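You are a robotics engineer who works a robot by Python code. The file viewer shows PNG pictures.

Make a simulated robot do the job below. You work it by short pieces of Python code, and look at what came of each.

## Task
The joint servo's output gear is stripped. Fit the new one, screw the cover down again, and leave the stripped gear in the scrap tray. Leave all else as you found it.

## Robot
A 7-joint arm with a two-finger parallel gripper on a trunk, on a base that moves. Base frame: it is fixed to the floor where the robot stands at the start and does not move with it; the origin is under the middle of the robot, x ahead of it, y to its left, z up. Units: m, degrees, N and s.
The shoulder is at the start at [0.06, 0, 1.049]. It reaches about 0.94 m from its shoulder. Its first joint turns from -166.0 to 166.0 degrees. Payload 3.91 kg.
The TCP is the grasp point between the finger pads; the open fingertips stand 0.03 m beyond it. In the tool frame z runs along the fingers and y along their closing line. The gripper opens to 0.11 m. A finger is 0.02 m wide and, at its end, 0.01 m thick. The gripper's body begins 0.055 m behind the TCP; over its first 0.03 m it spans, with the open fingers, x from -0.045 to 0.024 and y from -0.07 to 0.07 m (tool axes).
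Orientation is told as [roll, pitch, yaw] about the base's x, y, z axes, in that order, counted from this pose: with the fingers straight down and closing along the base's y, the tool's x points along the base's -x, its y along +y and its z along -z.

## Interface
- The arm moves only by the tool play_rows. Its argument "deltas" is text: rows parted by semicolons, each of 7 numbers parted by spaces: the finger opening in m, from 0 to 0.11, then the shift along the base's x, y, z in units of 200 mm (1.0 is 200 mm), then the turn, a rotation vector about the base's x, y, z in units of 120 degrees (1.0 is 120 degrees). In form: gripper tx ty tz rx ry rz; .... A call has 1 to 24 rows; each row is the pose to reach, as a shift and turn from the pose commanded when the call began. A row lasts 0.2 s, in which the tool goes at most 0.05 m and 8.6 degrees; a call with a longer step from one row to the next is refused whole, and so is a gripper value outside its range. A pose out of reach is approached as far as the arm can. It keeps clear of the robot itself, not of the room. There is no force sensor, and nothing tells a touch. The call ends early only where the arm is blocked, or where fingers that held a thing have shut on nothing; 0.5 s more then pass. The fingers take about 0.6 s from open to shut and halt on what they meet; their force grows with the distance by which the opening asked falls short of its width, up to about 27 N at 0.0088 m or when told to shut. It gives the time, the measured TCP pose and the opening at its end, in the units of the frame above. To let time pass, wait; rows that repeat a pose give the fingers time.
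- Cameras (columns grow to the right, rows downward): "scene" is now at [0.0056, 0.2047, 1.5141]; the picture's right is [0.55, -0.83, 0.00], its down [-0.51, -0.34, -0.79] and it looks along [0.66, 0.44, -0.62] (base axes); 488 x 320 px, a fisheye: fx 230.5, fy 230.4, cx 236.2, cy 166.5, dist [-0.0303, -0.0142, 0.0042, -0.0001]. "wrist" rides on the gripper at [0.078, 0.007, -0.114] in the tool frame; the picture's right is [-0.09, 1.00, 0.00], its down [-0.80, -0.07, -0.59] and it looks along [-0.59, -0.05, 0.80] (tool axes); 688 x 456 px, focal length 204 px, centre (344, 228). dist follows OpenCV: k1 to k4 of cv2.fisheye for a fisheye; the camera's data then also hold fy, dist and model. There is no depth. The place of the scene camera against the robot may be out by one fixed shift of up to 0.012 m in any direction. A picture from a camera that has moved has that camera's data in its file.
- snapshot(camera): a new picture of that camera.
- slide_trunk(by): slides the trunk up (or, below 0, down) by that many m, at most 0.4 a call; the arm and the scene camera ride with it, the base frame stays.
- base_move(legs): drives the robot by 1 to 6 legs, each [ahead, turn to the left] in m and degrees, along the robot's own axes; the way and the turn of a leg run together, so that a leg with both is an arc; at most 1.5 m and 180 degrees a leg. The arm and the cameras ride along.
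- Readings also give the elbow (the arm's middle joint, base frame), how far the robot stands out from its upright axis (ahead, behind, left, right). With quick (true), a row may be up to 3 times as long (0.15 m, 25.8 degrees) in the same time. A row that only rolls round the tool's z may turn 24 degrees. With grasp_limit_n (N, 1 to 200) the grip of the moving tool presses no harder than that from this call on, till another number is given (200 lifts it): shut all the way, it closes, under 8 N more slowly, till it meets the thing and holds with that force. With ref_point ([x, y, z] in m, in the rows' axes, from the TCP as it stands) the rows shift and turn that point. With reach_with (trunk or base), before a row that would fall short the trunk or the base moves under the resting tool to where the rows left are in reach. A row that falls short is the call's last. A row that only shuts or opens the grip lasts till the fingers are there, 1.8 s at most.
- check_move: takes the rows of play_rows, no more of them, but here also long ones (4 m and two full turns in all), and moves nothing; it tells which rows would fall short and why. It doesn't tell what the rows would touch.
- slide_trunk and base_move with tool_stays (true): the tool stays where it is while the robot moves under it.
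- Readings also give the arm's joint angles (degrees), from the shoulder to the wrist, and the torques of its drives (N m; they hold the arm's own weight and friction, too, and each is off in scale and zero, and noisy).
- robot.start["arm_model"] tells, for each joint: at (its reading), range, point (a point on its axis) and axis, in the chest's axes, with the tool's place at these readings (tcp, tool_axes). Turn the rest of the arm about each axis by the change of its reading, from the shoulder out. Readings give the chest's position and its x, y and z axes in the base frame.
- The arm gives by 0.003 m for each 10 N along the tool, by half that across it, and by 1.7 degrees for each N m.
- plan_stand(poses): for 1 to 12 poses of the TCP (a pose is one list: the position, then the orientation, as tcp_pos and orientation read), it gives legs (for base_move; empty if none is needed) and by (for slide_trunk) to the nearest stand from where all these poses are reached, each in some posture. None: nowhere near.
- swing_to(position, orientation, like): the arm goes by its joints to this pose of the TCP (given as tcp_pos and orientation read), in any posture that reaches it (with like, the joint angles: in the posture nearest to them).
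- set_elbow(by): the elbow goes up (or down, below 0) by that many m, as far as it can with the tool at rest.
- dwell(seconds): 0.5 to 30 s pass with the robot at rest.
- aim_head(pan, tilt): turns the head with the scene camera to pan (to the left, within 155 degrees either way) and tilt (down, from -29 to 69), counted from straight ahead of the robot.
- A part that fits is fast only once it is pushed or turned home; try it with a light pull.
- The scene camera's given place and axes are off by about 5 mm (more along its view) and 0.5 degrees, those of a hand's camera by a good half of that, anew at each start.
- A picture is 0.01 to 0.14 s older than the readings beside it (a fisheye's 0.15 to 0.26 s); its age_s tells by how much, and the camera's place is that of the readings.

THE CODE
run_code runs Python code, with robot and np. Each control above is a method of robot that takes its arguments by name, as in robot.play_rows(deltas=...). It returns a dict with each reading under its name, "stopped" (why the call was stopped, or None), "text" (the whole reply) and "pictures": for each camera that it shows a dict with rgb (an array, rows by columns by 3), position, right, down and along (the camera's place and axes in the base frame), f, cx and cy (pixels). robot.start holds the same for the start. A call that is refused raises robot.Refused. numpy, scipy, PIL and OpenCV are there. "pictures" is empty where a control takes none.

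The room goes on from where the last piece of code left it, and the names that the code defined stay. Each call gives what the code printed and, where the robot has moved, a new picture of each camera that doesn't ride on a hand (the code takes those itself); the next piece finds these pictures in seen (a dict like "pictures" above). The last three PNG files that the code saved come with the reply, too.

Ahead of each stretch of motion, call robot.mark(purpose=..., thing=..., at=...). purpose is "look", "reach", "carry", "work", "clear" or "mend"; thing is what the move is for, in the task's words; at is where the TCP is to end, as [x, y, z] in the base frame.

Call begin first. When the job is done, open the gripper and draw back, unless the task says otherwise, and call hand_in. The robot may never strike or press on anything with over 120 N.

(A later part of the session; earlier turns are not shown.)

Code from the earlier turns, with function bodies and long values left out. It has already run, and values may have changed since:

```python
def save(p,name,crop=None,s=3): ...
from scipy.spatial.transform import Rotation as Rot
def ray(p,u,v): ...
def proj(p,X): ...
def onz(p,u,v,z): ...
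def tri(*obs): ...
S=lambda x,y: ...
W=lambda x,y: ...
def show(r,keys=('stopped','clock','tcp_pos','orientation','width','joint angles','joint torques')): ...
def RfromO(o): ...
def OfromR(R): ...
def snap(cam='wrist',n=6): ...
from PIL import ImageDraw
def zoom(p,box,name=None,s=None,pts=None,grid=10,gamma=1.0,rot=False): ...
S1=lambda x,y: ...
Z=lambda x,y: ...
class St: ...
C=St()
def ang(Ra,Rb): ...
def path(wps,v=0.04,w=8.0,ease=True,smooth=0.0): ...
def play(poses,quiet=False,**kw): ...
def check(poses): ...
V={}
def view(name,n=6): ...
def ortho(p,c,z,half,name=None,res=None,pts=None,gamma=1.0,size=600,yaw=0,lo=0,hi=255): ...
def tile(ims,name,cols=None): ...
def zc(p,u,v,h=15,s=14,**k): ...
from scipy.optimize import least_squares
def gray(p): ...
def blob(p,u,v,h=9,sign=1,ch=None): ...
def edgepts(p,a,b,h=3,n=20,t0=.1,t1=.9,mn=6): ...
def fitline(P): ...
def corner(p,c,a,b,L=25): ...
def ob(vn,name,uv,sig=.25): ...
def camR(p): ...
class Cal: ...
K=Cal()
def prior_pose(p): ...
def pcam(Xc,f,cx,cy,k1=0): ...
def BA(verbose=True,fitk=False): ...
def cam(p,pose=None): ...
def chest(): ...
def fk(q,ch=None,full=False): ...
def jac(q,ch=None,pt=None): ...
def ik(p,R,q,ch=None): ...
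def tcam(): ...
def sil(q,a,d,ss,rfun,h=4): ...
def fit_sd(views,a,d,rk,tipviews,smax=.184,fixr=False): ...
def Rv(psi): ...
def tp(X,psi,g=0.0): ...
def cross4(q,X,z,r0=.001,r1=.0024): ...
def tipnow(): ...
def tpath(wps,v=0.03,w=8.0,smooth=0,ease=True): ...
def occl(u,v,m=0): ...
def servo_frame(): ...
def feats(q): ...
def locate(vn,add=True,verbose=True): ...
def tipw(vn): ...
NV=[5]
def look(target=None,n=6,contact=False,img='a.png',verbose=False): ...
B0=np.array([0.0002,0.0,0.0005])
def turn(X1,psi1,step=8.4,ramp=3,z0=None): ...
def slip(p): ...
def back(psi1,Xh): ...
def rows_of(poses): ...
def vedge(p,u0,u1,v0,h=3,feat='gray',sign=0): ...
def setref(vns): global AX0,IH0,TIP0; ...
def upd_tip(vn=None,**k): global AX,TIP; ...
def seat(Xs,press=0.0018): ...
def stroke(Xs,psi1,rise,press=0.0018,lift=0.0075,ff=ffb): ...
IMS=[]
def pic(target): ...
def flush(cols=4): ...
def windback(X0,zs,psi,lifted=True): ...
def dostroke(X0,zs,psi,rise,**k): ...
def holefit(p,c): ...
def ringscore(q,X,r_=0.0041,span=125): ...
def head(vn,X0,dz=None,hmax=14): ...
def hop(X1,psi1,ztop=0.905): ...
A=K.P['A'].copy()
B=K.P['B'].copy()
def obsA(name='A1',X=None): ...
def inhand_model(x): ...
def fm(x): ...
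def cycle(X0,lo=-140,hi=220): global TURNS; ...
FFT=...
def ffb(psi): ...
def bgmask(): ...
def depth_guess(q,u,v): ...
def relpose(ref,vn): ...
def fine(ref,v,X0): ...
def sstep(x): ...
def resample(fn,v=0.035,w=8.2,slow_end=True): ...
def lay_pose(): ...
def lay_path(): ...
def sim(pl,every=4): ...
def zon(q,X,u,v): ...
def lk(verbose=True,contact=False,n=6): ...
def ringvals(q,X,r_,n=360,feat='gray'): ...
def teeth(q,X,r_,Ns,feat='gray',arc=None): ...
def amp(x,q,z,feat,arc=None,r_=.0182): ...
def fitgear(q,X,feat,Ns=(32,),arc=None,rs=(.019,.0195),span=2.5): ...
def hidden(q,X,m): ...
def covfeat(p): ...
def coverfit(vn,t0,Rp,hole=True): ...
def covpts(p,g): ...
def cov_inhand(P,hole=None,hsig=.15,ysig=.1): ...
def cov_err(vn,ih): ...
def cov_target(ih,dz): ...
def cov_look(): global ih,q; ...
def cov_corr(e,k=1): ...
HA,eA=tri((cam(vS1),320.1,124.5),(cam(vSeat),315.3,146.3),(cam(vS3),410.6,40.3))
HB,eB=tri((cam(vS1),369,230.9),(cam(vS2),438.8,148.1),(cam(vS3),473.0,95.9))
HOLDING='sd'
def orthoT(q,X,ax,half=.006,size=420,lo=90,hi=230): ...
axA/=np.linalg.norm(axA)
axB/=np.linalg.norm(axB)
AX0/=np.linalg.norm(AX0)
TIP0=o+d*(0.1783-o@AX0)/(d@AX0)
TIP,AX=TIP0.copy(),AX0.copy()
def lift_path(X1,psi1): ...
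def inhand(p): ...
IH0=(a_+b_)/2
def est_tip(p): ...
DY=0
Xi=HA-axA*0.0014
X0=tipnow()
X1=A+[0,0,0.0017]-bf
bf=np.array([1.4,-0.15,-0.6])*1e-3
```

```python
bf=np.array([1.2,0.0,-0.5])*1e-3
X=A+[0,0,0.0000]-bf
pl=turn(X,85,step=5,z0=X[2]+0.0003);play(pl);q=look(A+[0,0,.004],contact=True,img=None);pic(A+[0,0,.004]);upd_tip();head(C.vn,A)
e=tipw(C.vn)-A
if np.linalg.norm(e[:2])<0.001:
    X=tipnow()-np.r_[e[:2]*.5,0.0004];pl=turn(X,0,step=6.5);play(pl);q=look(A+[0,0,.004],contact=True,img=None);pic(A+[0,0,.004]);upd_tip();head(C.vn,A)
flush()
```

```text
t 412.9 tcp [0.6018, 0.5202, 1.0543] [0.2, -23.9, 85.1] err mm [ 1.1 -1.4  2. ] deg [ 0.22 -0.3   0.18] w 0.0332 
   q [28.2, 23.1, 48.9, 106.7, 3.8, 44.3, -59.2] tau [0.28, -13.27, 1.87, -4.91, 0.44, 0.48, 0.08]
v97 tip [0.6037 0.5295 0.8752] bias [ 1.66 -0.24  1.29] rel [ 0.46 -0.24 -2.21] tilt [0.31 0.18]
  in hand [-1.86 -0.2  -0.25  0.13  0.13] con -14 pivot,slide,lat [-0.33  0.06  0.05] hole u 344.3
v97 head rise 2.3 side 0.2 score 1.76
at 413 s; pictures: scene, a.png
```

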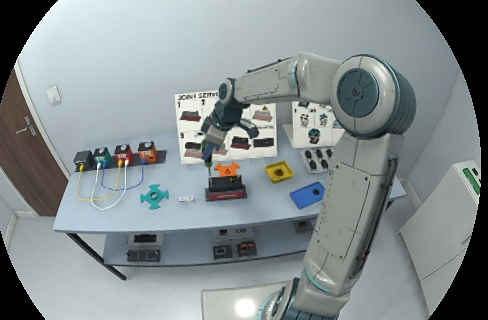

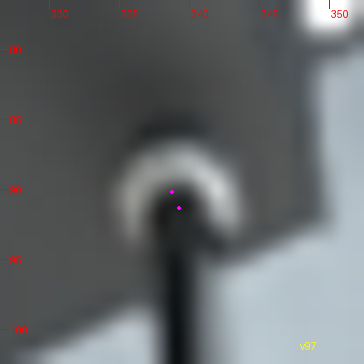

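```python
C.x=np.array([-0.1,0.05,0.05])
def est_tip(p):
    if 'ih' not in p: p['ih']=(inhand(p)-IH0)[:5];p['hole']=C.hole.copy()
    m=p['ih'];f0=fm([0,0,0]);v0=int(round(IH0[0]+m[0]));g=gray(p);con=g[v0+1:v0+4,339:341].mean()-g[v0-3:v0,339:341].mean()
    sig=(.3 if con>35 else .8 if con>15 else 30,.7,.12,.08,.08)
    s=least_squares(lambda x:np.r_[(fm(x)-f0-m)/sig,(x[2]-.9*x[1])/.3,(x[0]-C.x[0])/.25],C.x,loss='soft_l1');C.x=s.x
    T,a,n=inhand_model(s.x);C.ih[0]=IH0[0]+(fm(s.x)-f0)[0];print('  in hand',m.round(2),'con %d'%con,'pivot,slide,lat',s.x.round(2),'hole u %.1f'%p['hole'][0]);return T+[0,DY,0],a
upd_tip();print((tipw(C.vn)-A)*1e3)
X=A+[0,0,-0.0002]-np.array([1.4,-0.2,0.0])*1e-3
play(turn(X,10,step=6.5));q=look(A+[0,0,.004],contact=True,img=None);upd_tip();pic(A+[0,0,.004]);head(C.vn,A);e=tipw(C.vn)-A;print(e*1e3)
if np.linalg.norm(e[:2])<0.0012:
    X=A+[0,0,-0.0004]-np.array([0.8,-0.2,0.0])*1e-3;play(turn(X,-80,step=7.5,ramp=8));q=look(A+[0,0,.004],contact=True,img=None);upd_tip();pic(A+[0,0,.004]);head(C.vn,A);e=tipw(C.vn)-A;print(e*1e3)
flush()
```

```text
in hand [-1.86 -0.2  -0.25  0.13  0.13] con -14 pivot,slide,lat [-0.27  0.02  0.08] hole u 344.3
[ 0.4079 -0.8632  1.8116]
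t 415.8 tcp [0.5945, 0.5289, 1.0529] [0.2, -24.3, 10.1] err mm [ 0.8 -0.3  1.4] deg [-0.2  -0.47  0.18] w 0.0332 
   q [-11.0, 12.6, 15.6, 113.5, -25.1, 35.0, 46.0] tau [0.53, -12.52, -0.16, -5.03, 0.2, -0.26, 0.03]
v98 tip [0.6032 0.5284 0.8748] bias [ 1.31 -1.46  1.61] rel [-0.09 -1.26 -2.59] tilt [ 0.4  -0.24]
  in hand [-1.27 -0.51 -0.5   0.18  0.16] con 57 pivot,slide,lat [-0.47  0.06  0.16] hole u 344.3
v98 head rise 0.8 side -0.2 score 1.32
[-0.7118 -1.371   1.3636]
at 416 s; pictures: scene, a.png
```

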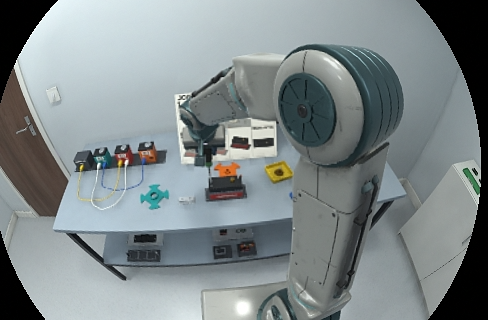

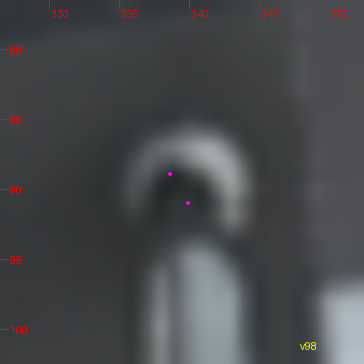

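```python
TIP0=TIP0+[0,0.0011,0];AX0=AX0+[0,0.0065,0];AX0/=np.linalg.norm(AX0);upd_tip();print((tipw(C.vn)-A)*1e3,C.bias*1e3)
X=A+[0,0,-0.0009]-np.array([0.7,-0.2,0.0])*1e-3
pl=turn(X,-135,ramp=5);play(pl);q=look(A,contact=True,img=None);upd_tip();pic(A);head(C.vn,A);print((tipw(C.vn)-A)*1e3)
play([(C.p+[0,0,k],C.R,0) for k in(.004,.010)],quiet=True);q=look(A,img=None);upd_tip();pic(A);head(C.vn,A)
flush()
```

```text
in hand [-1.27 -0.51 -0.5   0.18  0.16] con 57 pivot,slide,lat [-0.49  0.08  0.14] hole u 344.3
[-0.9549 -0.2966  1.3435] [ 1.3041 -1.4626  1.5986]
t 419.9 tcp [0.6103, 0.5352, 1.0527] [-0.1, -23.9, -135.0] err mm [1.3 0.  1.9] deg [ 0.26 -0.01 -0.04] w 0.0327 
   q [-26.8, 37.0, -8.1, 74.4, -0.5, 92.2, 166.5] tau [0.92, -18.52, -2.92, -4.28, -0.68, 0.26, 0.13]
v99 tip [0.603  0.5305 0.8747] bias [0.46 0.59 2.12] rel [-0.24  0.79  1.22] tilt [-0.14  0.29]
  in hand [-0.84 -0.64 -0.5   0.24  0.15] con 45 pivot,slide,lat [-0.44  0.05  0.12] hole u 344.2
v99 head rise 1.7 side 0.2 score 1.76
[-0.3669  0.6635  1.2503]
v100 tip [0.6044 0.5284 0.8816] bias [ 1.98 -1.41 -0.99] rel [ 1.16 -1.34  8.15] tilt [ 0.07 -0.21]
  in hand [-1.41 -0.68 -0.53  0.23  0.15] con 53 pivot,slide,lat [-0.53  0.09  0.15] hole u 344.2
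v100 head rise 2.6 side 0.2 score 1.96
at 421 s; pictures: scene, a.png
```

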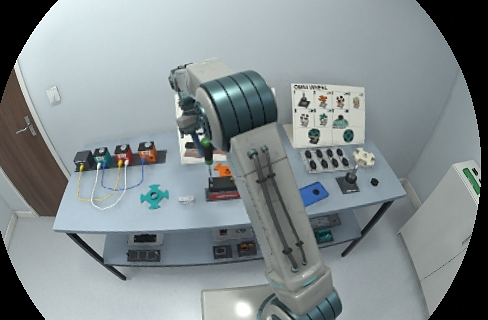

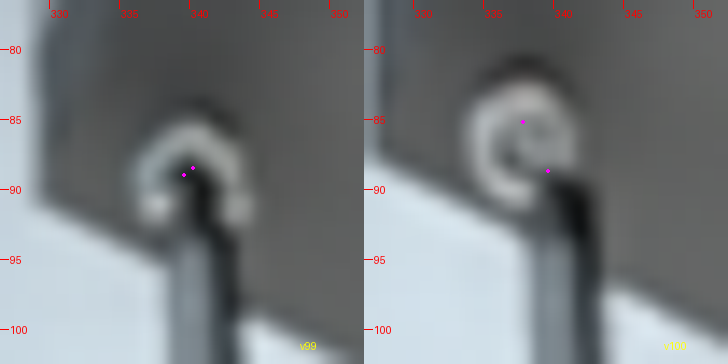

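```python
DY=0.0005;upd_tip()
FFT['A']=([-135,0,110,150,225],[.4,1.0,.8,.6,.5],[.3,-.8,-.2,0,0]);FFT['B']=FFT['A']
RISE=3.5
def cycle_in(X0,hi=225,lo=-135):
    global RISE
    zs=X0[2]-0.0023+RISE*1e-3;d=-0.0007*(hi-lo)/360
    windback(X0,zs+0.0003,hi);h=dostroke(X0,zs,lo,d);RISE+=d*1e3
    print('== expected %.1f head %.1f'%(RISE,h),C.last['joint angles']);return h
cycle_in(A);cycle_in(A);flush(3)
```

```text
in hand [-1.41 -0.68 -0.53  0.23  0.15] con 53 pivot,slide,lat [-0.55  0.1   0.14] hole u 344.2
v101 tip [0.6039 0.5296 0.8828] bias [ 0.65 -0.15 -0.17] rel [ 0.65 -0.15  9.33] tilt [-0.14 -0.09]
  in hand [-2.24 -1.   -0.89  0.03 -0.15] con 50 pivot,slide,lat [-0.72  0.29  0.29] hole u 344.1
  hover rel [1.09 0.29 9.14] [9.8, 50.0, 61.0, 73.1, -36.6, 103.8, -164.6]
v102 tip [0.6037 0.5311 0.8742] bias [1.32 1.26 2.2 ] rel [0.44 1.34 0.72] tilt [0.15 0.37]
  in hand [-1.9  -1.59 -1.1   0.28  0.15] con 25 pivot,slide,lat [-1.01  0.24  0.33] hole u 344.2
  seated rel [0.98 0.68 0.76] [1.09, -14.6, 1.33, -3.99, -0.32, 0.22, 0.02]
v103 tip [0.6042 0.5295 0.8814] bias [ 1.55  0.13 -0.55] rel [ 0.95 -0.17  7.95] tilt [0.04 0.14]
  in hand [-3.44 -1.97 -1.57  0.19  0.09] con 59 pivot,slide,lat [-1.22  0.34  0.46] hole u 344.2
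v103 head rise 1.4 side 0.2 score 2.37
== expected 2.8 head 1.4 [-28.7, 37.0, -11.2, 73.6, 0.8, 93.4, 165.2]
v104 tip [0.6038 0.5295 0.8814] bias [ 0.51 -0.18 -0.84] rel [ 0.51 -0.18  7.96] tilt [ 0.04 -0.01]
  in hand [-4.61 -2.47 -1.91 -0.02 -0.31] con 68 pivot,slide,lat [-1.48  0.62  0.63] hole u 344.2
  hover rel [1.14 0.45 7.67] [8.3, 48.5, 57.1, 73.1, -34.1, 102.8, -166.2]
v105 tip [0.604  0.5304 0.8732] bias [1.56 0.57 1.96] rel [ 0.68  0.65 -0.23] tilt [0.01 0.4 ]
  in hand [-3.46 -2.67 -1.98  0.01 -0.28] con 35 pivot,slide,lat [-1.4   0.59  0.61] hole u 344.3
  seated rel [ 0.53  0.84 -0.19] [0.5, -15.42, 1.69, -4.77, -0.08, 0.55, 0.09]
v106 tip [0.6039 0.5295 0.8813] bias [1.18 0.09 0.11] rel [ 0.58 -0.21  7.91] tilt [ 0.07 -0.25]
  in hand [-5.71 -3.21 -2.46 -0.04 -0.35] con 64 pivot,slide,lat [-1.84  0.76  0.82] hole u 344.3
v106 head rise 1.6 side 0.2 score 2.27
== expected 2.1 head 1.6 [-30.7, 38.0, -14.4, 72.6, 2.1, 94.6, 164.4]
at 463 s; pictures: scene, a.png
```

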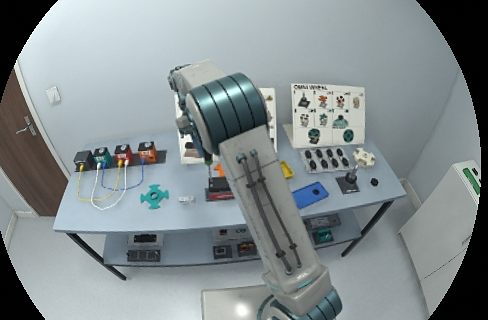

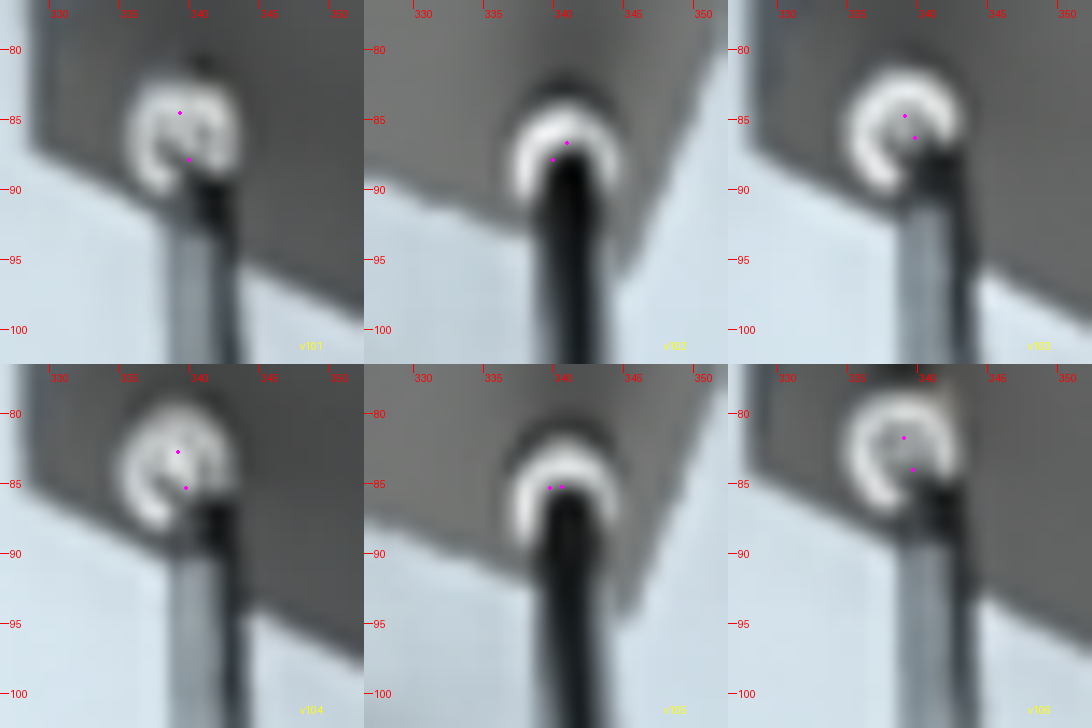

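```python
TIP0=TIP0+np.array([AX0[2],0,-AX0[0]])*-0.0006;DY=0.0008;upd_tip()
turn.__defaults__=(8.58,3,None)
cycle_in(A);cycle_in(A);flush(3)
```

```text
in hand [-5.71 -3.21 -2.46 -0.04 -0.35] con 64 pivot,slide,lat [-1.89  0.79  0.8 ] hole u 344.3
v107 tip [0.6025 0.5299 0.8813] bias [-0.82  0.24 -0.28] rel [-0.82  0.24  7.82] tilt [-0.17 -0.  ]
  in hand [-6.98 -3.65 -2.87 -0.44 -0.61] con 53 pivot,slide,lat [-2.19  1.02  0.96] hole u 344.4
  hover rel [-0.12  0.93  7.59] [6.3, 47.2, 53.0, 72.5, -31.7, 102.5, -167.9]
v108 tip [0.6031 0.5314 0.872 ] bias [0.75 1.62 1.46] rel [-0.14  1.72 -1.43] tilt [0.09 0.6 ]
  in hand [-7.55 -4.   -3.06 -0.07 -0.36] con -6 pivot,slide,lat [-2.5   1.02  0.99] hole u 344.5
  seated rel [ 0.4   0.99 -1.43] [0.6, -14.33, 0.54, -3.83, -0.34, 0.62, 0.11]
v109 tip [0.603  0.5299 0.8802] bias [ 0.34  0.49 -0.31] rel [-0.26  0.19  6.79] tilt [-0.11  0.29]
  in hand [-7.31 -3.95 -3.13 -0.58 -0.71] con 51 pivot,slide,lat [-2.34  1.15  1.02] hole u 344.6
v109 head rise 0.3 side 0.2 score 2.05
== expected 1.4 head 0.3 [-34.3, 39.0, -20.9, 72.4, 5.4, 95.4, 161.1]
v110 tip [0.6036 0.5292 0.8806] bias [ 0.33 -0.5  -0.2 ] rel [ 0.33 -0.5   7.2 ] tilt [-0.15  0.04]
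  in hand [-7.87 -4.46 -3.64 -0.93 -1.14] con 52 pivot,slide,lat [-2.41  1.35  1.27] hole u 344.6
  hover rel [ 0.63 -0.2   6.99] [4.0, 45.7, 47.8, 71.9, -28.8, 101.8, -170.6]
v111 tip [0.603  0.5324 0.8716] bias [0.64 2.56 1.78] rel [-0.26  2.66 -1.81] tilt [0.09 0.49]
  in hand [-6.81 -5.25 -3.89 -0.39 -0.64] con 41 pivot,slide,lat [-2.43  1.11  1.15] hole u 344.8
  seated rel [-0.28  2.69 -1.57] [0.73, -13.8, -0.13, -3.22, -0.45, 0.33, 0.06]
Traceback (most recent call last):
  File "code98", line 4, in <module>
    cycle_in(A);cycle_in(A);flush(3)
                ~~~~~~~~^^^
  File "code97", line 8, in cycle_in
    windback(X0,zs+0.0003,hi);h=dostroke(X0,zs,lo,d);RISE+=d*1e3
                                ~~~~~~~~^^^^^^^^^^^^
  File "code33", line 29, in dostroke
    if np.linalg.norm(e[:2])>0.002: flush();raise RuntimeError('tip off the screw')
                                            ^^^^^^^^^^^^^^^^^^^^^^^^^^^^^^^^^^^^^^^
RuntimeError: tip off the screw
at 497 s; pictures: scene, a.png
```

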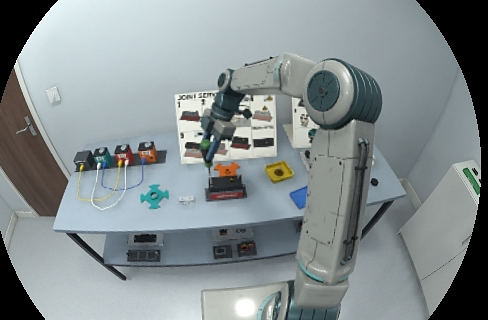

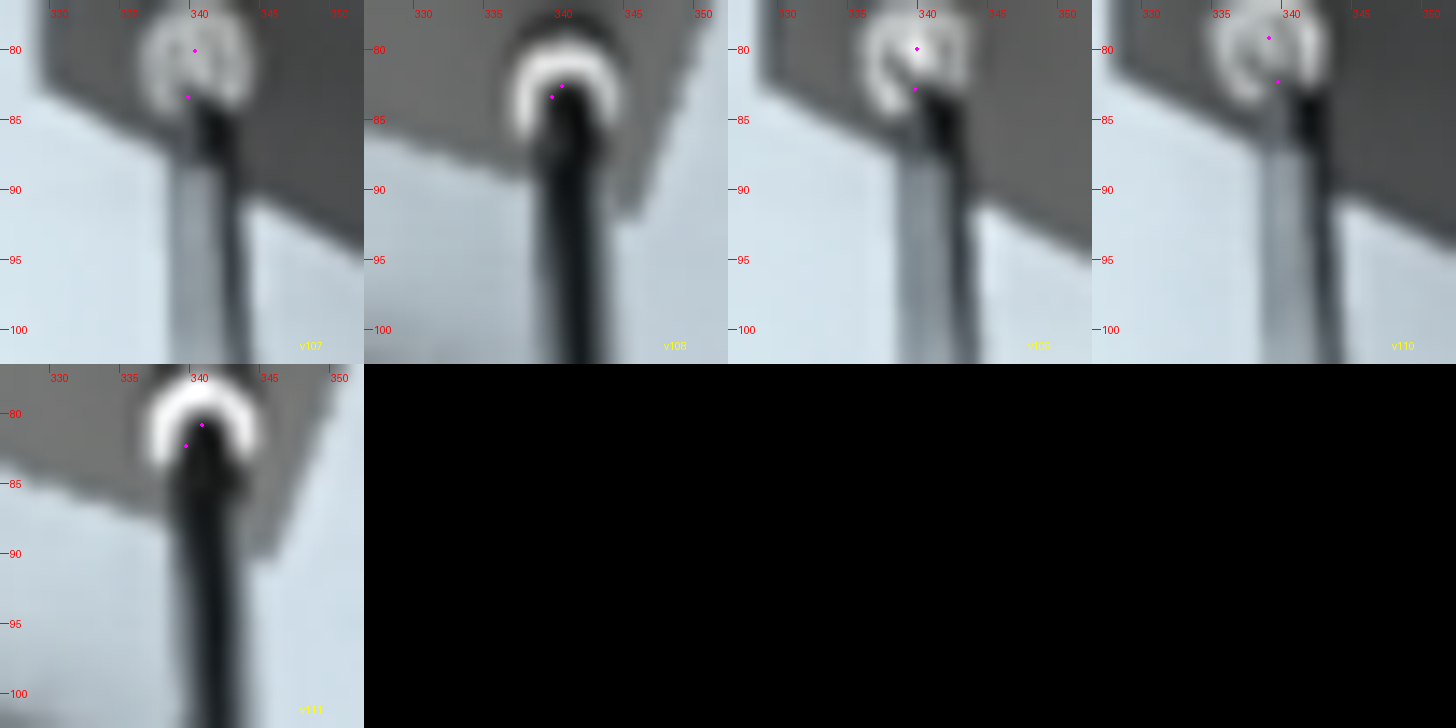

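```python
def psinow(near): a=np.degrees(np.arctan2(*(C.R@Rv(0).T)[[1,0],0]));return near+(a-near+180)%360-180
def pic(target):
    q=cam(C.vn);u,v=proj(tcam(),TIP)[0];im=zc(q,u,v,13,14,pts=np.vstack([[u,v],proj(q,target)[0]]));ImageDraw.Draw(im).text((300,340),C.vn,fill='yellow');IMS.append(im)
C.psi=psinow(125);print(C.psi)
FFT['A']=([-135,0,60,125,170,225],[.5,1.0,1.0,.8,.4,.2],[.3,-.8,0,1.6,1.0,0]);FFT['B']=FFT['A']
def rest_of_stroke(Xs,psi1,rise,press=.002,lift=.0085,step=8.58):
    psi0=C.psi;X0=tipnow();p2=turn(X0*[1,1,0]+[0,0,Xs[2]+rise-press-B0[2]],psi1,step=step);out=[]
    for i,((p,R,g),a) in enumerate(zip(p2,np.linspace(psi0,psi1,len(p2)))): out.append((p+(Xs-B0-ffb(a)-X0)*[1,1,0]*min(1,(i+1)/3),R,g))
    e=out[-1];return out+([(e[0]+[0,0,(lift+press)*k],e[1],0) for k in(.4,1)] if lift else [])
zs=A[2]-0.0023+0.0012
pl=rest_of_stroke(np.r_[A[:2],zs],-135,-0.0005)
play(pl[:15]);look(A,contact=True,img=None);pic(A);T,_=est_tip(V[C.vn]);print((K.pose[C.vn][0]+K.pose[C.vn][1]@T-A)*1e3)
play(pl[15:-2]);look(A,contact=True,img=None);pic(A);T,_=est_tip(V[C.vn]);print((K.pose[C.vn][0]+K.pose[C.vn][1]@T-A)*1e3)
play(pl[-2:]);look(A,img=None);upd_tip();pic(A);head(C.vn,A);flush(3)
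```

```text
126.42857142857144
t 500.1 tcp [0.5962, 0.5288, 1.0507] [0.0, -26.4, 4.1] err mm [ 2.4 -1.   1.8] deg [-0.06 -0.4  -0.05] w 0.0325 
   q [-29.4, 12.6, -3.5, 113.9, -25.1, 33.9, 52.7] tau [0.67, -11.4, -0.91, -4.52, 0.26, -0.33, 0.08]
v112 tip [0.6049 0.5286 0.8716] bias [ 2.82 -1.83  2.  ] rel [ 1.62 -1.14 -1.83] tilt [ 0.38 -0.06]
  in hand [-9.01 -4.99 -3.95 -0.83 -0.95] con 46 pivot,slide,lat [-2.79  1.39  1.37] hole u 345.1
[ 0.4515 -1.234  -1.8735]
t 504.0 tcp [0.6079, 0.5345, 1.0509] [-0.4, -26.0, -134.7] err mm [-0.6 -0.8  2.3] deg [0.32 0.31 0.12] w 0.0325 
   q [-36.3, 40.1, -24.5, 72.9, 7.5, 94.9, 159.5] tau [1.65, -17.97, -3.62, -4.96, -0.47, -0.28, 0.09]
v113 tip [0.6024 0.5301 0.8716] bias [-0.19  0.68  2.31] rel [-0.89  0.38 -1.79] tilt [-0.29  0.39]
  in hand [-8.02 -4.71 -3.85 -1.06 -1.4 ] con 55 pivot,slide,lat [-2.47  1.5   1.33] hole u 345.0
[-0.7327  0.5382 -1.9466]
t 504.7 tcp [0.6099, 0.5357, 1.058] [0.1, -25.7, -135.0] err mm [ 1.4  0.4 -1.1] deg [ 0.21 -0.22  0.04] w 0.0325 
   q [-36.5, 39.7, -24.7, 72.2, 7.1, 95.7, 159.7] tau [1.04, -20.69, -3.72, -6.32, -0.29, 0.72, -0.07]
v114 tip [0.6046 0.5298 0.8799] bias [2.05 0.37 0.11] rel [1.35 0.07 6.51] tilt [0.2  0.17]
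  in hand [-7.8  -4.7  -3.86 -1.05 -1.45] con 48 pivot,slide,lat [-2.37  1.48  1.36] hole u 344.9
v114 head rise -0.1 side -0.0 score 2.16
at 505 s; pictures: scene, a.png
```

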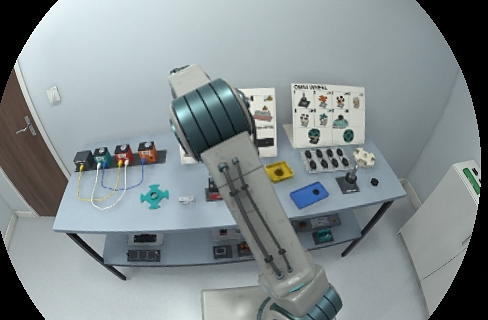

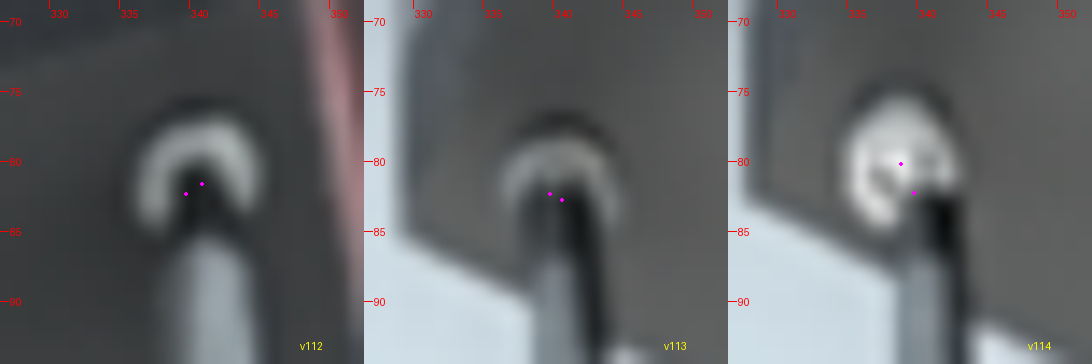

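```python
def occl(u,v,m=0):
    if not(8<u<680 and 8<v<235): return True
    if HOLDING=='sd':
        if v>proj(tcam(),TIP)[0,1]-2-m and abs(u-(340.5+(v-90)*.055))<4+m: return True
        if v>134-m and 324-m<u<370+m: return True
    if v>180-m and 285-m<u<410+m: return True
    return False
DY=0.0011;upd_tip();THING='far cover screw';CUR='B'
pl=hop(HB+[0,0,0.004]-[0.0008,-0.0008,-0.0005],131,0.903);check(pl)
robot.mark(purpose='carry',thing='screwdriver to the far cover screw',at=list(map(float,pl[-1][0])))
m=len(pl)//2;play(pl[:m],quiet=True);look(None,img=None);vA0=NV[0];head(C.vn,A)
play(pl[m:]);q=look(HB,img=None,verbose=True);upd_tip();pic(HB);print((tipw(C.vn)-HB)*1e3,C.bias*1e3);IMS.append(zoom(q,(280,40,400,160),s=3,grid=20));flush()
```

```text
in hand [-7.8  -4.7  -3.86 -1.05 -1.45] con 48 pivot,slide,lat [-2.35  1.47  1.38] hole u 344.9
every row is in reach
v115 tip [0.6389 0.4744 0.9019] bias [ 1.85 -0.78 -1.13] tilt [ 0.27 -0.14]
v115 head rise -0.4 side -0.0 score 2.95
t 512.5 tcp [0.6662, 0.4331, 1.0626] [0.0, -25.9, 130.8] err mm [ 1.3 -1.1  1.3] deg [ 0.02 -0.1  -0.2 ] w 0.0325 
   q [15.5, 32.2, 21.3, 83.7, 12.5, 77.5, -118.8] tau [0.13, -18.91, 0.63, -6.72, 0.35, 0.44, -0.04]
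v116 dpose [-0.34  0.04  0.19 -0.1  -0.04 -0.13] {'bFR': (0.1, 0.1), 'bBR': (0.1, 0.3), 'h1': (0.1, -0.1), 'h2': (0.1, 0.1), 'sq': (-0.0, 0.1)} edges [9, 14, 14, 6]
v116 tip [0.6603 0.439  0.8822] bias [ 1.04 -1.21  0.38] rel [ 0.24 -0.41  4.88] tilt [ 0.15 -0.07]
  in hand [-8.81 -4.87 -4.23 -1.28 -1.62] con 29 pivot,slide,lat [-2.6   1.63  1.53] hole u 345.0
[ 0.7816 -1.0334  4.7255] [ 1.0384 -1.2085  0.3867]
at 512 s; pictures: scene, a.png
```

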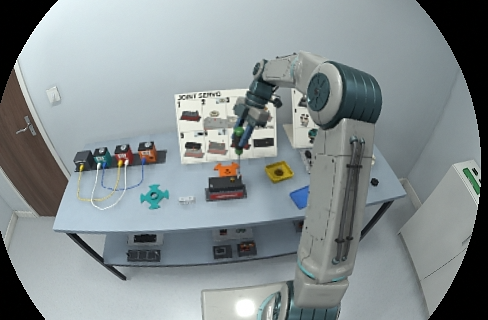

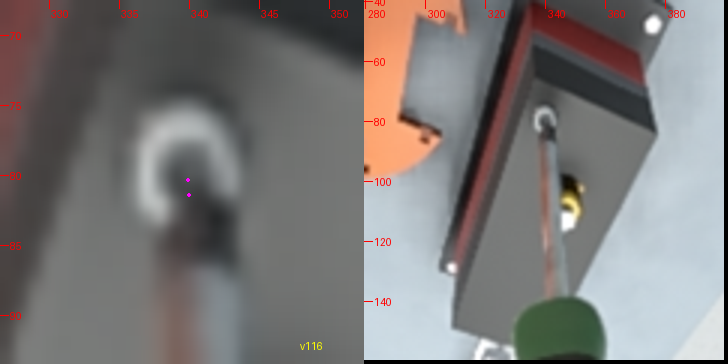

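```python
HB2=HB+np.array([0.3,-0.35,0])*1e-3;bf=np.array([1.0,-0.9,-0.1])*1e-3;Xi=HB2-axB*0.0015
play([tp(HB2+[0,0,.0025]-bf,131),tp(HB2+[0,0,.0008]-bf,131),tp(Xi+[0,0,.001]-bf,131),tp(Xi-bf,131)]);q=look(HB2,contact=True,img=None);pic(HB2);flush()
```

```text
t 513.7 tcp [0.6652, 0.4345, 1.0557] [0.0, -25.8, 130.8] err mm [0.6 0.4 0.2] deg [-0.24 -0.32 -0.2 ] w 0.0325 
   q [15.3, 32.5, 21.3, 84.3, 12.4, 76.6, -118.8] tau [0.58, -18.06, 0.56, -6.39, 0.34, 0.39, -0.02]
v117 tip [0.6599 0.4398 0.8764] bias [ 0.92 -0.19  0.43] rel [-0.45  0.75 -0.92] tilt [ 0.28 -0.23]
at 514 s; pictures: scene, a.png
```

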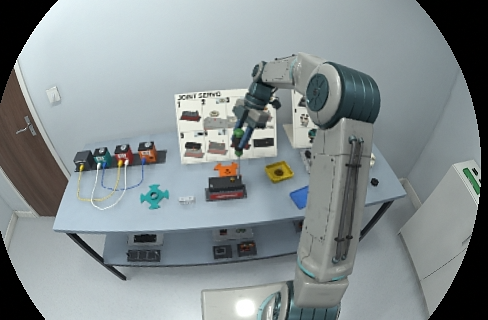

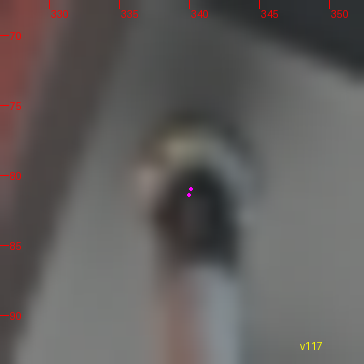

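```python
bf=np.array([1.2,-0.2,0.2])*1e-3
X0=tipnow();X1=B+[0,0,0.0015]-bf
play([tp(X0+(X1-X0)*np.array(k),131) for k in((.2,.2,.45),(.6,.6,.75),(1,1,1))]);q=look(B+[0,0,.004],contact=True,img=None);pic(B+[0,0,.004]);head(C.vn,B);flush()
```

```text
t 514.6 tcp [0.6628, 0.4343, 1.056] [-0.1, -25.9, 130.9] err mm [1.1 0.3 1.7] deg [-0.11 -0.33 -0.14] w 0.0325 
   q [15.5, 32.2, 21.4, 84.7, 12.6, 76.4, -119.1] tau [0.64, -17.7, 0.55, -5.01, 0.14, 0.24, -0.01]
v118 tip [0.6581 0.4399 0.8762] bias [ 2.02 -0.04  1.44] rel [ 0.82  0.16 -1.26] tilt [ 0.36 -0.06]
v118 head rise 2.8 side -0.0 score 1.96
at 515 s; pictures: scene, a.png
```

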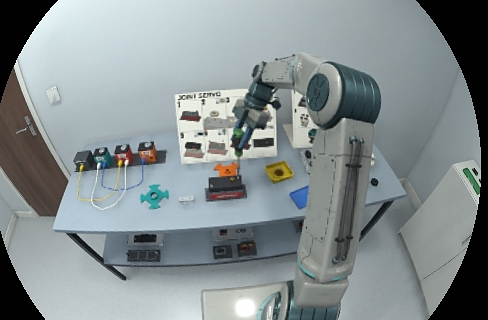

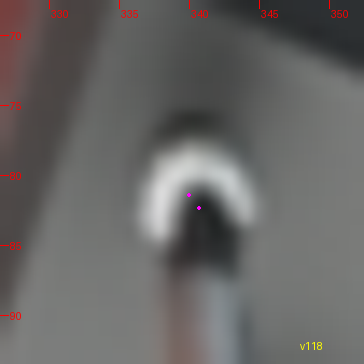

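```python
def chk(X0,h=.004):
    look(X0+[0,0,h],contact=True,img=None);pic(X0+[0,0,h]);T,_=est_tip(V[C.vn]);e=K.pose[C.vn][0]+K.pose[C.vn][1]@T-X0;print('  rel',(e*1e3).round(2));head(C.vn,X0);return e
robot.mark(purpose='work',thing=THING,at=list(map(float,tp(B,-135)[0])))
X=B+[0,0,0.0005]-np.array([1.7,0.1,0])*1e-3
play(turn(X,85,step=5));e=chk(B)
if np.linalg.norm(e[:2])<0.0013:
    X=B+[0,0,0.0]-np.array([1.5,-0.5,0])*1e-3;play(turn(X,10,step=6.5,ramp=8));e=chk(B)
flush()
```

```text
t 517.4 tcp [0.6557, 0.43, 1.0537] [-0.3, -26.7, 85.2] err mm [ 0.5 -1.4  0.2] deg [ 0.47 -0.4   0.07] w 0.0325 
   q [15.1, 20.5, 15.7, 102.5, 25.6, 52.4, -88.7] tau [0.34, -13.76, -0.67, -4.55, -0.2, 0.75, 0.15]
v119 tip [0.6577 0.4398 0.8749] bias [2.11 0.22 0.9 ] rel [ 0.41  0.12 -2.6 ] tilt [0.5  0.43]
  in hand [-8.15 -4.98 -4.14 -1.28 -1.65] con 30 pivot,slide,lat [-2.57  1.64  1.47] hole u 345.0
  rel [0.43 0.27 1.39]
v119 head rise 2.4 side 0.4 score 1.69
t 520.5 tcp [0.6482, 0.4378, 1.055] [0.0, -26.5, 10.1] err mm [ 0.4 -0.7  2. ] deg [-0.03 -0.31  0.1 ] w 0.0325 
   q [-19.9, 11.8, -10.3, 114.6, -7.1, 28.0, 17.8] tau [0.88, -11.4, -1.62, -5.04, 0.11, 0.26, -0.04]
v120 tip [0.6571 0.4393 0.8749] bias [ 1.29 -0.87  1.42] rel [-0.21 -0.37 -2.58] tilt [0.41 0.04]
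  in hand [-7.75 -4.87 -4.28 -1.7  -1.77] con 50 pivot,slide,lat [-2.39  1.65  1.53] hole u 345.1
  rel [ 0.36 -0.27  1.41]
v120 head rise 1.6 side 0.2 score 1.47
at 520 s; pictures: scene, a.png
```

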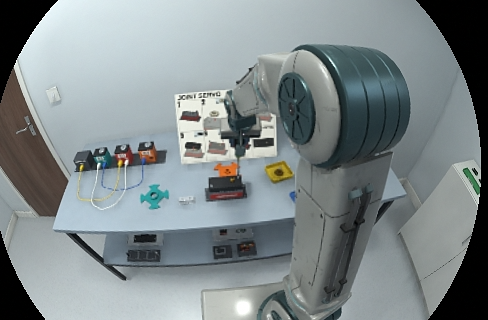

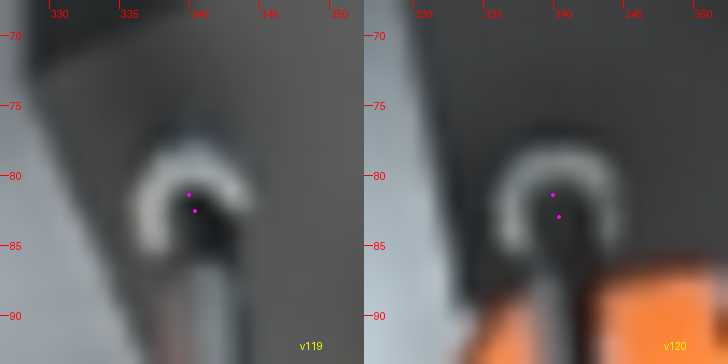

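```python
FFT['B']=([-155,0,60,125,170,225],[.5,1.1,1.5,1.2,.4,.2],[.3,-.8,0,1.0,.7,0])
pl=rest_of_stroke(B+[0,0,0.0013],-152,-0.0003);check(pl)
play(pl);look(B,img=None);upd_tip();pic(B);head(C.vn,B);flush()
def triHead(X0,h,v_from,v_to=999):
    o=[]
    for v in V:
        if v_from<=int(v[1:])<=v_to:
            q=cam(v);u=proj(q,X0+[0,0,h])[0]
            if occl(*u,4) or u[1]<14: continue
            b=blob(q,*u,8,1,2)
            if b is not None and np.abs(b-u).max()<2: o.append((q,*b))
    hs=[]
    for q,u,v in o: e=proj(q,[X0,X0+[0,0,.001]]);d=e[1]-e[0];hs.append(round(float(([u,v]-e[0])@d/(d@d)),2))
    print('heights',hs,((tri(*o)[0]-X0)*1e3).round(2) if len(o)>1 else '')
triHead(A,.0005,vA0)
X=tipnow();pp=[tp(X,a) for a in np.arange(-142,219,10)];check(pp[:-1]);sim(pp,35)
```

```text
every row is in reach
t 525.2 tcp [0.6647, 0.4434, 1.0624] [-0.1, -26.2, -151.9] err mm [ 1.  -0.1  0.4] deg [0.15 0.09 0.06] w 0.0325 
   q [-31.0, 44.7, -39.9, 68.7, 17.7, 100.0, 157.3] tau [0.1, -21.5, -5.01, -5.34, -0.38, 0.71, -0.05]
v121 tip [0.6571 0.44   0.8821] bias [ 0.54  0.59 -0.31] rel [-0.17  0.31  8.69] tilt [-0.02  0.14]
  in hand [-9.09 -5.22 -4.37 -1.81 -2.04] con 11 pivot,slide,lat [-2.47  1.78  1.62] hole u 345.1
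v121 head rise 3.8 side 0.2 score 2.10
heights [0.13, 0.21, 0.99] [-0.25  0.06  0.64]
every row is in reach
0 [-33.  44. -39.  70.  13.  97. 150.] [0.39 0.44 1.3 ] [0.73 0.5  1.25]
35 [   6.   42.   29.   69.  -17.  100. -174.] [0.45 0.3  1.31] [0.74 0.49 1.25]
36 [   6.   41.   30.   70.  -21.   99. -182.] [0.45 0.31 1.31] [0.73 0.5  1.25]
at 525 s; pictures: scene, a.png
```

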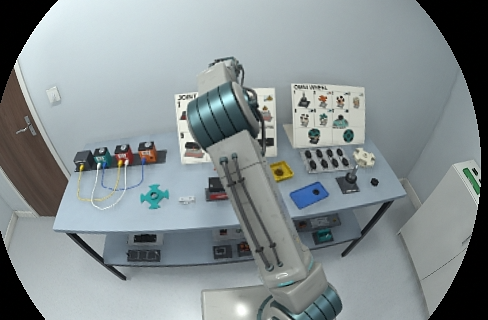

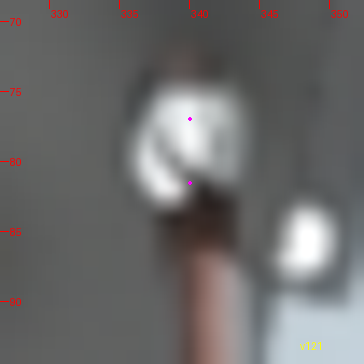

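```python
def dostroke(X0,zs,psi,rise,**k):
    psi0=C.psi;pl=stroke(np.r_[X0[:2],zs],psi,rise,**k);m=min(24,len(pl)//2)
    idx=[int(round(i)) for i in np.linspace(0,len(pl)-1,24)];tx=robot.check_move(deltas=rows_of([pl[i] for i in idx]))['text']
    if 'every row' not in tx: C.psi=psi0;flush();raise RuntimeError(tx)
    robot.mark(purpose='work',thing=THING,at=list(map(float,pl[-1][0])))
    play(pl[:m],quiet=True);look(X0,contact=True,img=None);pic(X0);T,_=est_tip(V[C.vn]);e=K.pose[C.vn][0]+K.pose[C.vn][1]@T-X0;print('  seated rel',(e*1e3).round(2),C.last['joint torques'])
    if np.linalg.norm(e[:2])>0.0028: flush();raise RuntimeError('tip off the screw')
    play(pl[m:],quiet=True);look(X0,img=None);upd_tip();pic(X0)
    return head(C.vn,X0)
RISE=3.5
cycle_in(B,205,-160);cycle_in(B,200,-163);flush(3)
```

```text
v122 tip [0.658  0.4397 0.8825] bias [ 0.64 -0.05 -0.41] rel [ 0.64 -0.05  9.09] tilt [0.1  0.04]
  in hand [-9.7  -5.7  -4.82 -2.02 -2.4 ] con 37 pivot,slide,lat [-2.7  2.   1.8] hole u 345.0
  hover rel [1.37 0.29 8.87] [7.1, 42.2, 29.3, 68.5, -16.3, 99.8, -171.9]
v123 tip [0.6585 0.4403 0.8769] bias [2.76 0.41 5.08] rel [1.17 0.63 3.46] tilt [0.65 0.18]
  in hand [-11.03  -6.7   -5.43  -1.34  -1.65] con 42 pivot,slide,lat [-3.32  1.87  1.89] hole u 345.4
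  seated rel [-0.23 -0.54  3.57] [0.92, -8.58, -1.13, -2.39, -0.29, 0.5, 0.0]
v124 tip [0.6574 0.4399 0.8817] bias [ 0.83  0.52 -0.2 ] rel [0.13 0.22 8.29] tilt [0.04 0.16]
  in hand [-10.29  -5.81  -5.    -2.13  -2.67] con 28 pivot,slide,lat [-2.97  2.11  1.78] hole u 345.6
v124 head rise 3.3 side -0.0 score 1.96
== expected 2.8 head 3.3 [-32.2, 46.6, -45.7, 68.5, 23.9, 102.2, 161.4]
v125 tip [0.6586 0.439  0.8823] bias [ 1.32 -0.7   0.1 ] rel [ 1.32 -0.7   8.89] tilt [ 0.18 -0.15]
  in hand [-10.88  -6.39  -5.54  -2.69  -3.06] con 39 pivot,slide,lat [-2.98  2.37  2.06] hole u 345.7
  hover rel [ 1.62 -0.6   8.62] [5.7, 41.9, 25.4, 68.0, -12.7, 99.8, -169.4]
v126 tip [0.6578 0.4396 0.8732] bias [ 2.   -0.39  2.04] rel [ 0.44 -0.12 -0.29] tilt [0.43 0.28]
  in hand [-11.04  -6.68  -5.78  -2.68  -2.87] con 81 pivot,slide,lat [-3.05  2.38  2.18] hole u 345.9
  seated rel [ 0.18 -0.3  -0.31] [1.01, -12.35, -1.29, -4.54, -0.07, 0.22, -0.04]
v127 tip [0.6575 0.4401 0.8815] bias [0.84 0.69 0.28] rel [0.14 0.39 8.06] tilt [0.1  0.17]
  in hand [-11.34  -6.71  -5.84  -3.    -3.44] con 17 pivot,slide,lat [-2.99  2.52  2.2 ] hole u 345.7
v127 head rise 1.2 side -0.0 score 2.07
== expected 2.1 head 1.2 [-33.6, 48.2, -50.1, 68.4, 27.5, 103.7, 161.7]
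at 567 s; pictures: scene, a.png
```

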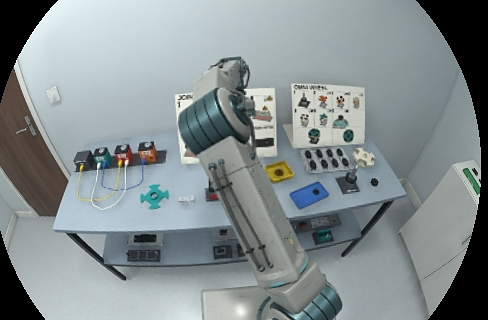

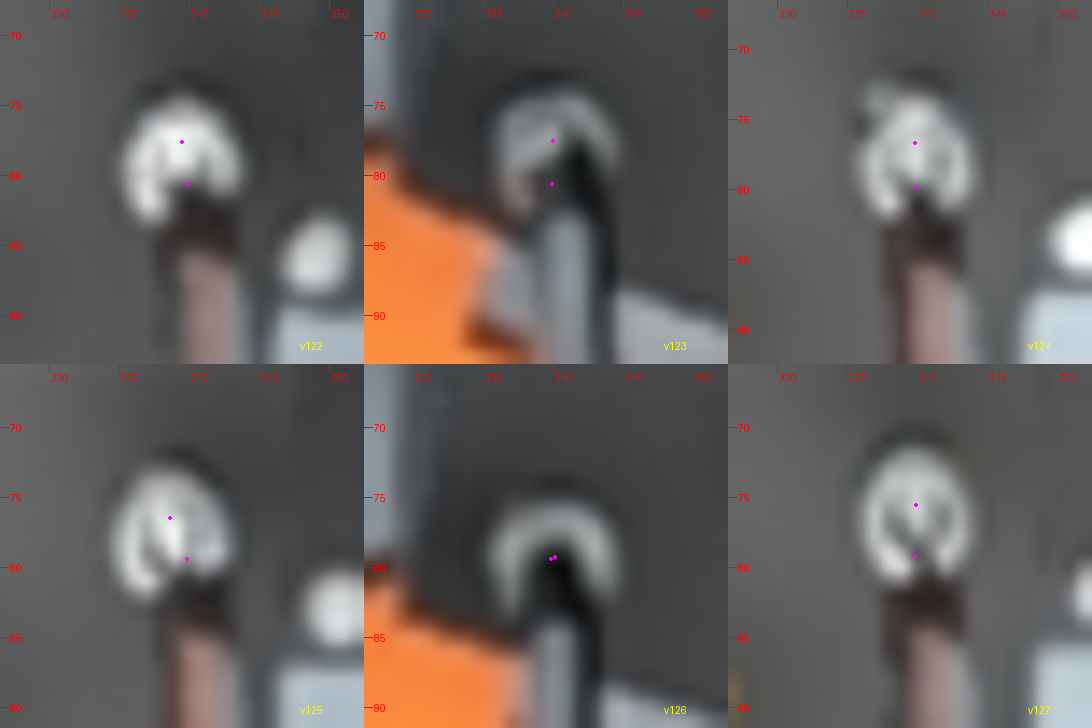

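```python
RISE=2.2;FFT['B']=([-165,0,60,125,170,225],[.6,1.5,1.6,1.2,.6,.5],[.4,-.6,0,1.0,.5,-.3])
def seat(Xs,press=0.002):
    b=np.r_[.6*C.bias[:2]+.4*(B0+ffb(C.psi))[:2],B0[2]]
    return [tp(Xs+[0,0,0.0045]-b,C.psi),tp(Xs+[0,0,0.0022]-b,C.psi),tp(Xs+[0,0,0.0002]-b,C.psi),tp(Xs+[0,0,-press]-b,C.psi)]
cycle_in(B,198,-163);cycle_in(B,198,-163);flush(3);triHead(A,.0005,vA0)
```

```text
v128 tip [0.6571 0.4388 0.8821] bias [-0.21 -0.92  0.4 ] rel [-0.21 -0.92  8.6 ] tilt [-0.09  0.07]
  in hand [-11.41  -7.14  -6.3   -3.31  -3.77] con 48 pivot,slide,lat [-3.    2.73  2.43] hole u 345.7
  hover rel [ 0.02 -0.85  8.38] [4.4, 41.2, 22.0, 68.5, -9.9, 99.2, -169.5]
v129 tip [0.658  0.4401 0.8718] bias [2.43 0.13 1.28] rel [ 0.66  0.35 -1.64] tilt [0.61 0.36]
  in hand [-11.7   -7.53  -6.52  -3.4   -3.69] con 81 pivot,slide,lat [-3.09  2.76  2.53] hole u 346.0
  seated rel [ 0.37  0.15 -1.68] [0.97, -11.4, -1.34, -4.5, -0.14, 0.29, -0.02]
v130 tip [0.6561 0.4378 0.881 ] bias [-0.37 -1.49  0.31] rel [-1.18 -1.87  7.51] tilt [ 0.1  -0.34]
  in hand [-12.45  -7.59  -6.69  -3.74  -4.25] con 28 pivot,slide,lat [-3.12  2.93  2.59] hole u 346.1
v130 head rise 1.1 side -0.0 score 2.36
== expected 1.5 head 1.1 [-35.0, 49.0, -53.0, 68.8, 28.8, 104.3, 160.6]
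v131 tip [0.6567 0.4408 0.8807] bias [-0.67  1.1  -0.31] rel [-0.67  1.1   7.19] tilt [-0.04  0.16]
  in hand [-12.43  -7.96  -7.    -3.99  -4.53] con 54 pivot,slide,lat [-3.18  3.08  2.73] hole u 346.1
  hover rel [-0.37  1.19  7.04] [2.7, 40.8, 19.1, 68.5, -8.4, 98.9, -170.2]
v132 tip [0.6581 0.4415 0.8701] bias [2.52 1.57 0.23] rel [ 0.76  1.78 -3.39] tilt [0.6  0.05]
  in hand [-12.55  -8.21  -7.36  -4.03  -4.37] con 61 pivot,slide,lat [-3.24  3.12  2.89] hole u 346.3
  seated rel [ 0.49  1.6  -3.44] [0.59, -11.19, -1.11, -4.47, 0.18, 0.4, 0.02]
v133 tip [0.6581 0.4402 0.8806] bias [1.59 0.87 0.64] rel [0.78 0.48 7.14] tilt [0.33 0.15]
  in hand [-13.12  -8.56  -7.52  -4.12  -4.7 ] con 38 pivot,slide,lat [-3.33  3.28  2.96] hole u 346.5
v133 head rise -0.3 side -0.0 score 2.44
== expected 0.8 head -0.3 [-36.3, 51.0, -57.3, 68.4, 31.9, 105.6, 158.3]
heights [0.13, 0.21, 0.99, 0.85, 0.24, 0.84, 0.65, 0.48, 0.91, 1.02, 0.42, 0.84, 0.84, 0.95, 0.87] [-0.23  0.15  0.53]
at 609 s; pictures: scene, a.png
```

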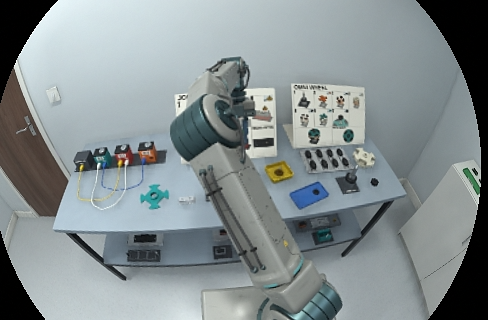

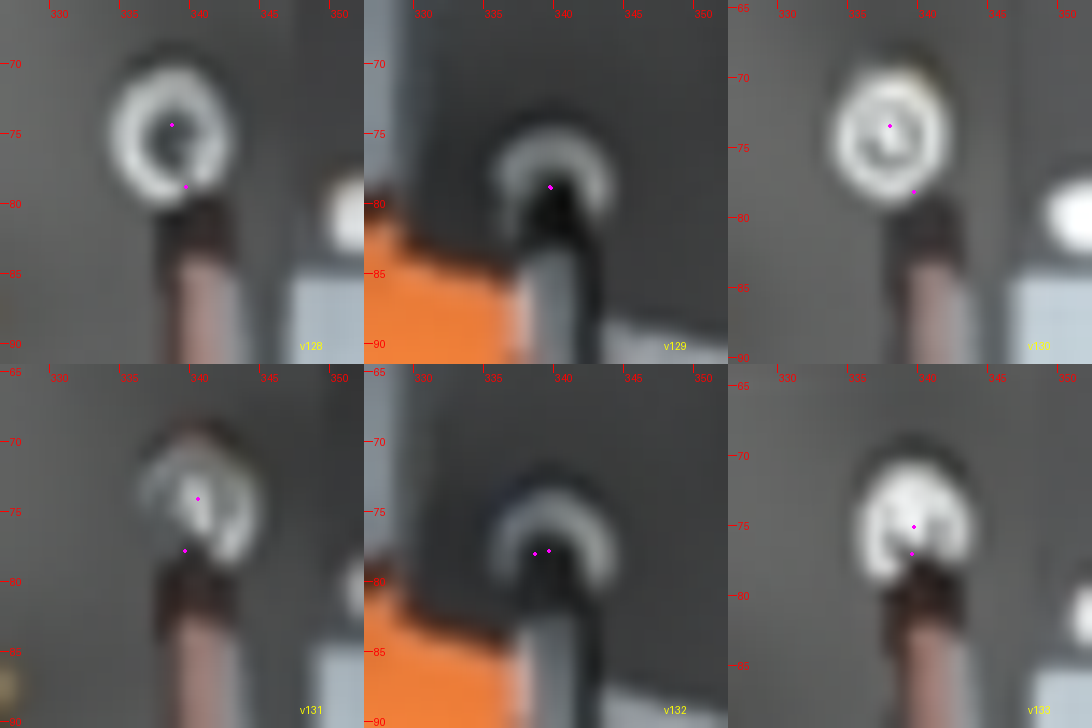

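```python
def tstate(X0):
    r=C.last;look(X0,contact=True,img=None,n=3);T,_=est_tip(V[C.vn]);t,R=K.pose[C.vn];e=(t+R@T-X0)*1e3;yaw=Rot.from_matrix(R@C.R.T).as_rotvec(degrees=True)[2]
    s=dict(psi=round(C.psi),t7=r['joint torques'][6],yaw=round(float(yaw),2),hole=round(float(V[C.vn]['hole'][0]),2),e=e.round(1),dz=round(float((t-C.p)[2]*1e3),1));print('>>',s,r['joint torques']);pic(X0);return s
def tstep(X0,zs,psi1,press,step=7.5):
    pl=rest_of_stroke(np.r_[X0[:2],zs],psi1,0,press,0,step);play(pl,quiet=True);return tstate(X0)
def tighten(X0,zs,psis,press,h0):
    for a in psis:
        s=tstep(X0,zs,a,press)
        if s['t7']>.24 or s['yaw']>.6 or abs(s['hole']-h0)>.6 or s['dz']>press*1e3+2.2: print('STOP');return s
        h0=.5*h0+.5*s['hole']
zs=B[2]-0.0028+0.0005
windback(B,zs+0.0003,197)
robot.mark(purpose='work',thing=THING,at=list(map(float,tp(B,-100)[0])))
play(seat(np.r_[B[:2],zs],0.0025),quiet=True);s=tstate(B)
tighten(B,zs,[150,110,75,40,5],0.003,s['hole']);flush()
```

```text
v134 tip [0.6581 0.44   0.8781] bias [ 0.77  0.28 -1.35] rel [0.77 0.28 4.65] tilt [0.06 0.13]
  in hand [-13.75  -8.83  -7.84  -4.7   -5.19] con 43 pivot,slide,lat [-3.45  3.47  3.09] hole u 346.5
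  hover rel [1.19 0.41 4.46] [0.7, 40.7, 15.0, 68.3, -6.0, 98.8, -171.2]
v135 tip [0.6569 0.4402 0.8713] bias [0.36 0.72 3.16] rel [-0.4   0.51 -2.14] tilt [0.17 0.35]
  in hand [-13.93  -8.83  -7.82  -4.7   -5.19] con 53 pivot,slide,lat [-3.52  3.47  3.06] hole u 346.5
>> {'psi': 197, 't7': 0.01, 'yaw': -0.15, 'hole': 346.48, 'e': array([-0.2,  0.6, -2.1]), 'dz': 3.2} [1.28, -17.73, -0.5, -3.66, -0.33, -0.24, 0.01]
v136 tip [0.6573 0.4401 0.871 ] bias [1.07 1.13 3.31] rel [ 0.01  0.41 -2.49] tilt [-0.09  0.25]
  in hand [-13.71  -8.83  -7.87  -4.77  -5.1 ] con 73 pivot,slide,lat [-3.47  3.49  3.08] hole u 346.6
>> {'psi': 150, 't7': 0.07, 'yaw': 0.43, 'hole': 346.57, 'e': array([ 0. ,  0.4, -2.5]), 'dz': 3.3} [0.63, -16.77, -1.41, -4.32, -0.6, -0.09, 0.07]
v137 tip [0.6574 0.4397 0.8714] bias [1.61 0.76 3.73] rel [ 0.11 -0.01 -2.07] tilt [-0.04  0.35]
  in hand [-13.48  -8.66  -7.85  -4.75  -5.16] con 64 pivot,slide,lat [-3.39  3.49  3.08] hole u 346.6
>> {'psi': 110, 't7': 0.02, 'yaw': 0.35, 'hole': 346.65, 'e': array([ 0.1,  0.1, -2.1]), 'dz': 3.7} [0.71, -14.0, -1.62, -3.11, -0.56, -0.32, 0.02]
v138 tip [0.6582 0.4401 0.8707] bias [2.59 0.65 3.  ] rel [ 0.88  0.42 -2.8 ] tilt [0.55 0.16]
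  in hand [-13.69  -8.81  -7.94  -4.73  -5.17] con 76 pivot,slide,lat [-3.43  3.51  3.13] hole u 346.7
>> {'psi': 75, 't7': 0.4, 'yaw': 0.9, 'hole': 346.65, 'e': array([ 0.9,  0.4, -2.8]), 'dz': 3.0} [0.28, -11.83, -1.72, -3.43, 0.0, 0.59, 0.4]
STOP
at 625 s; pictures: scene, a.png
```

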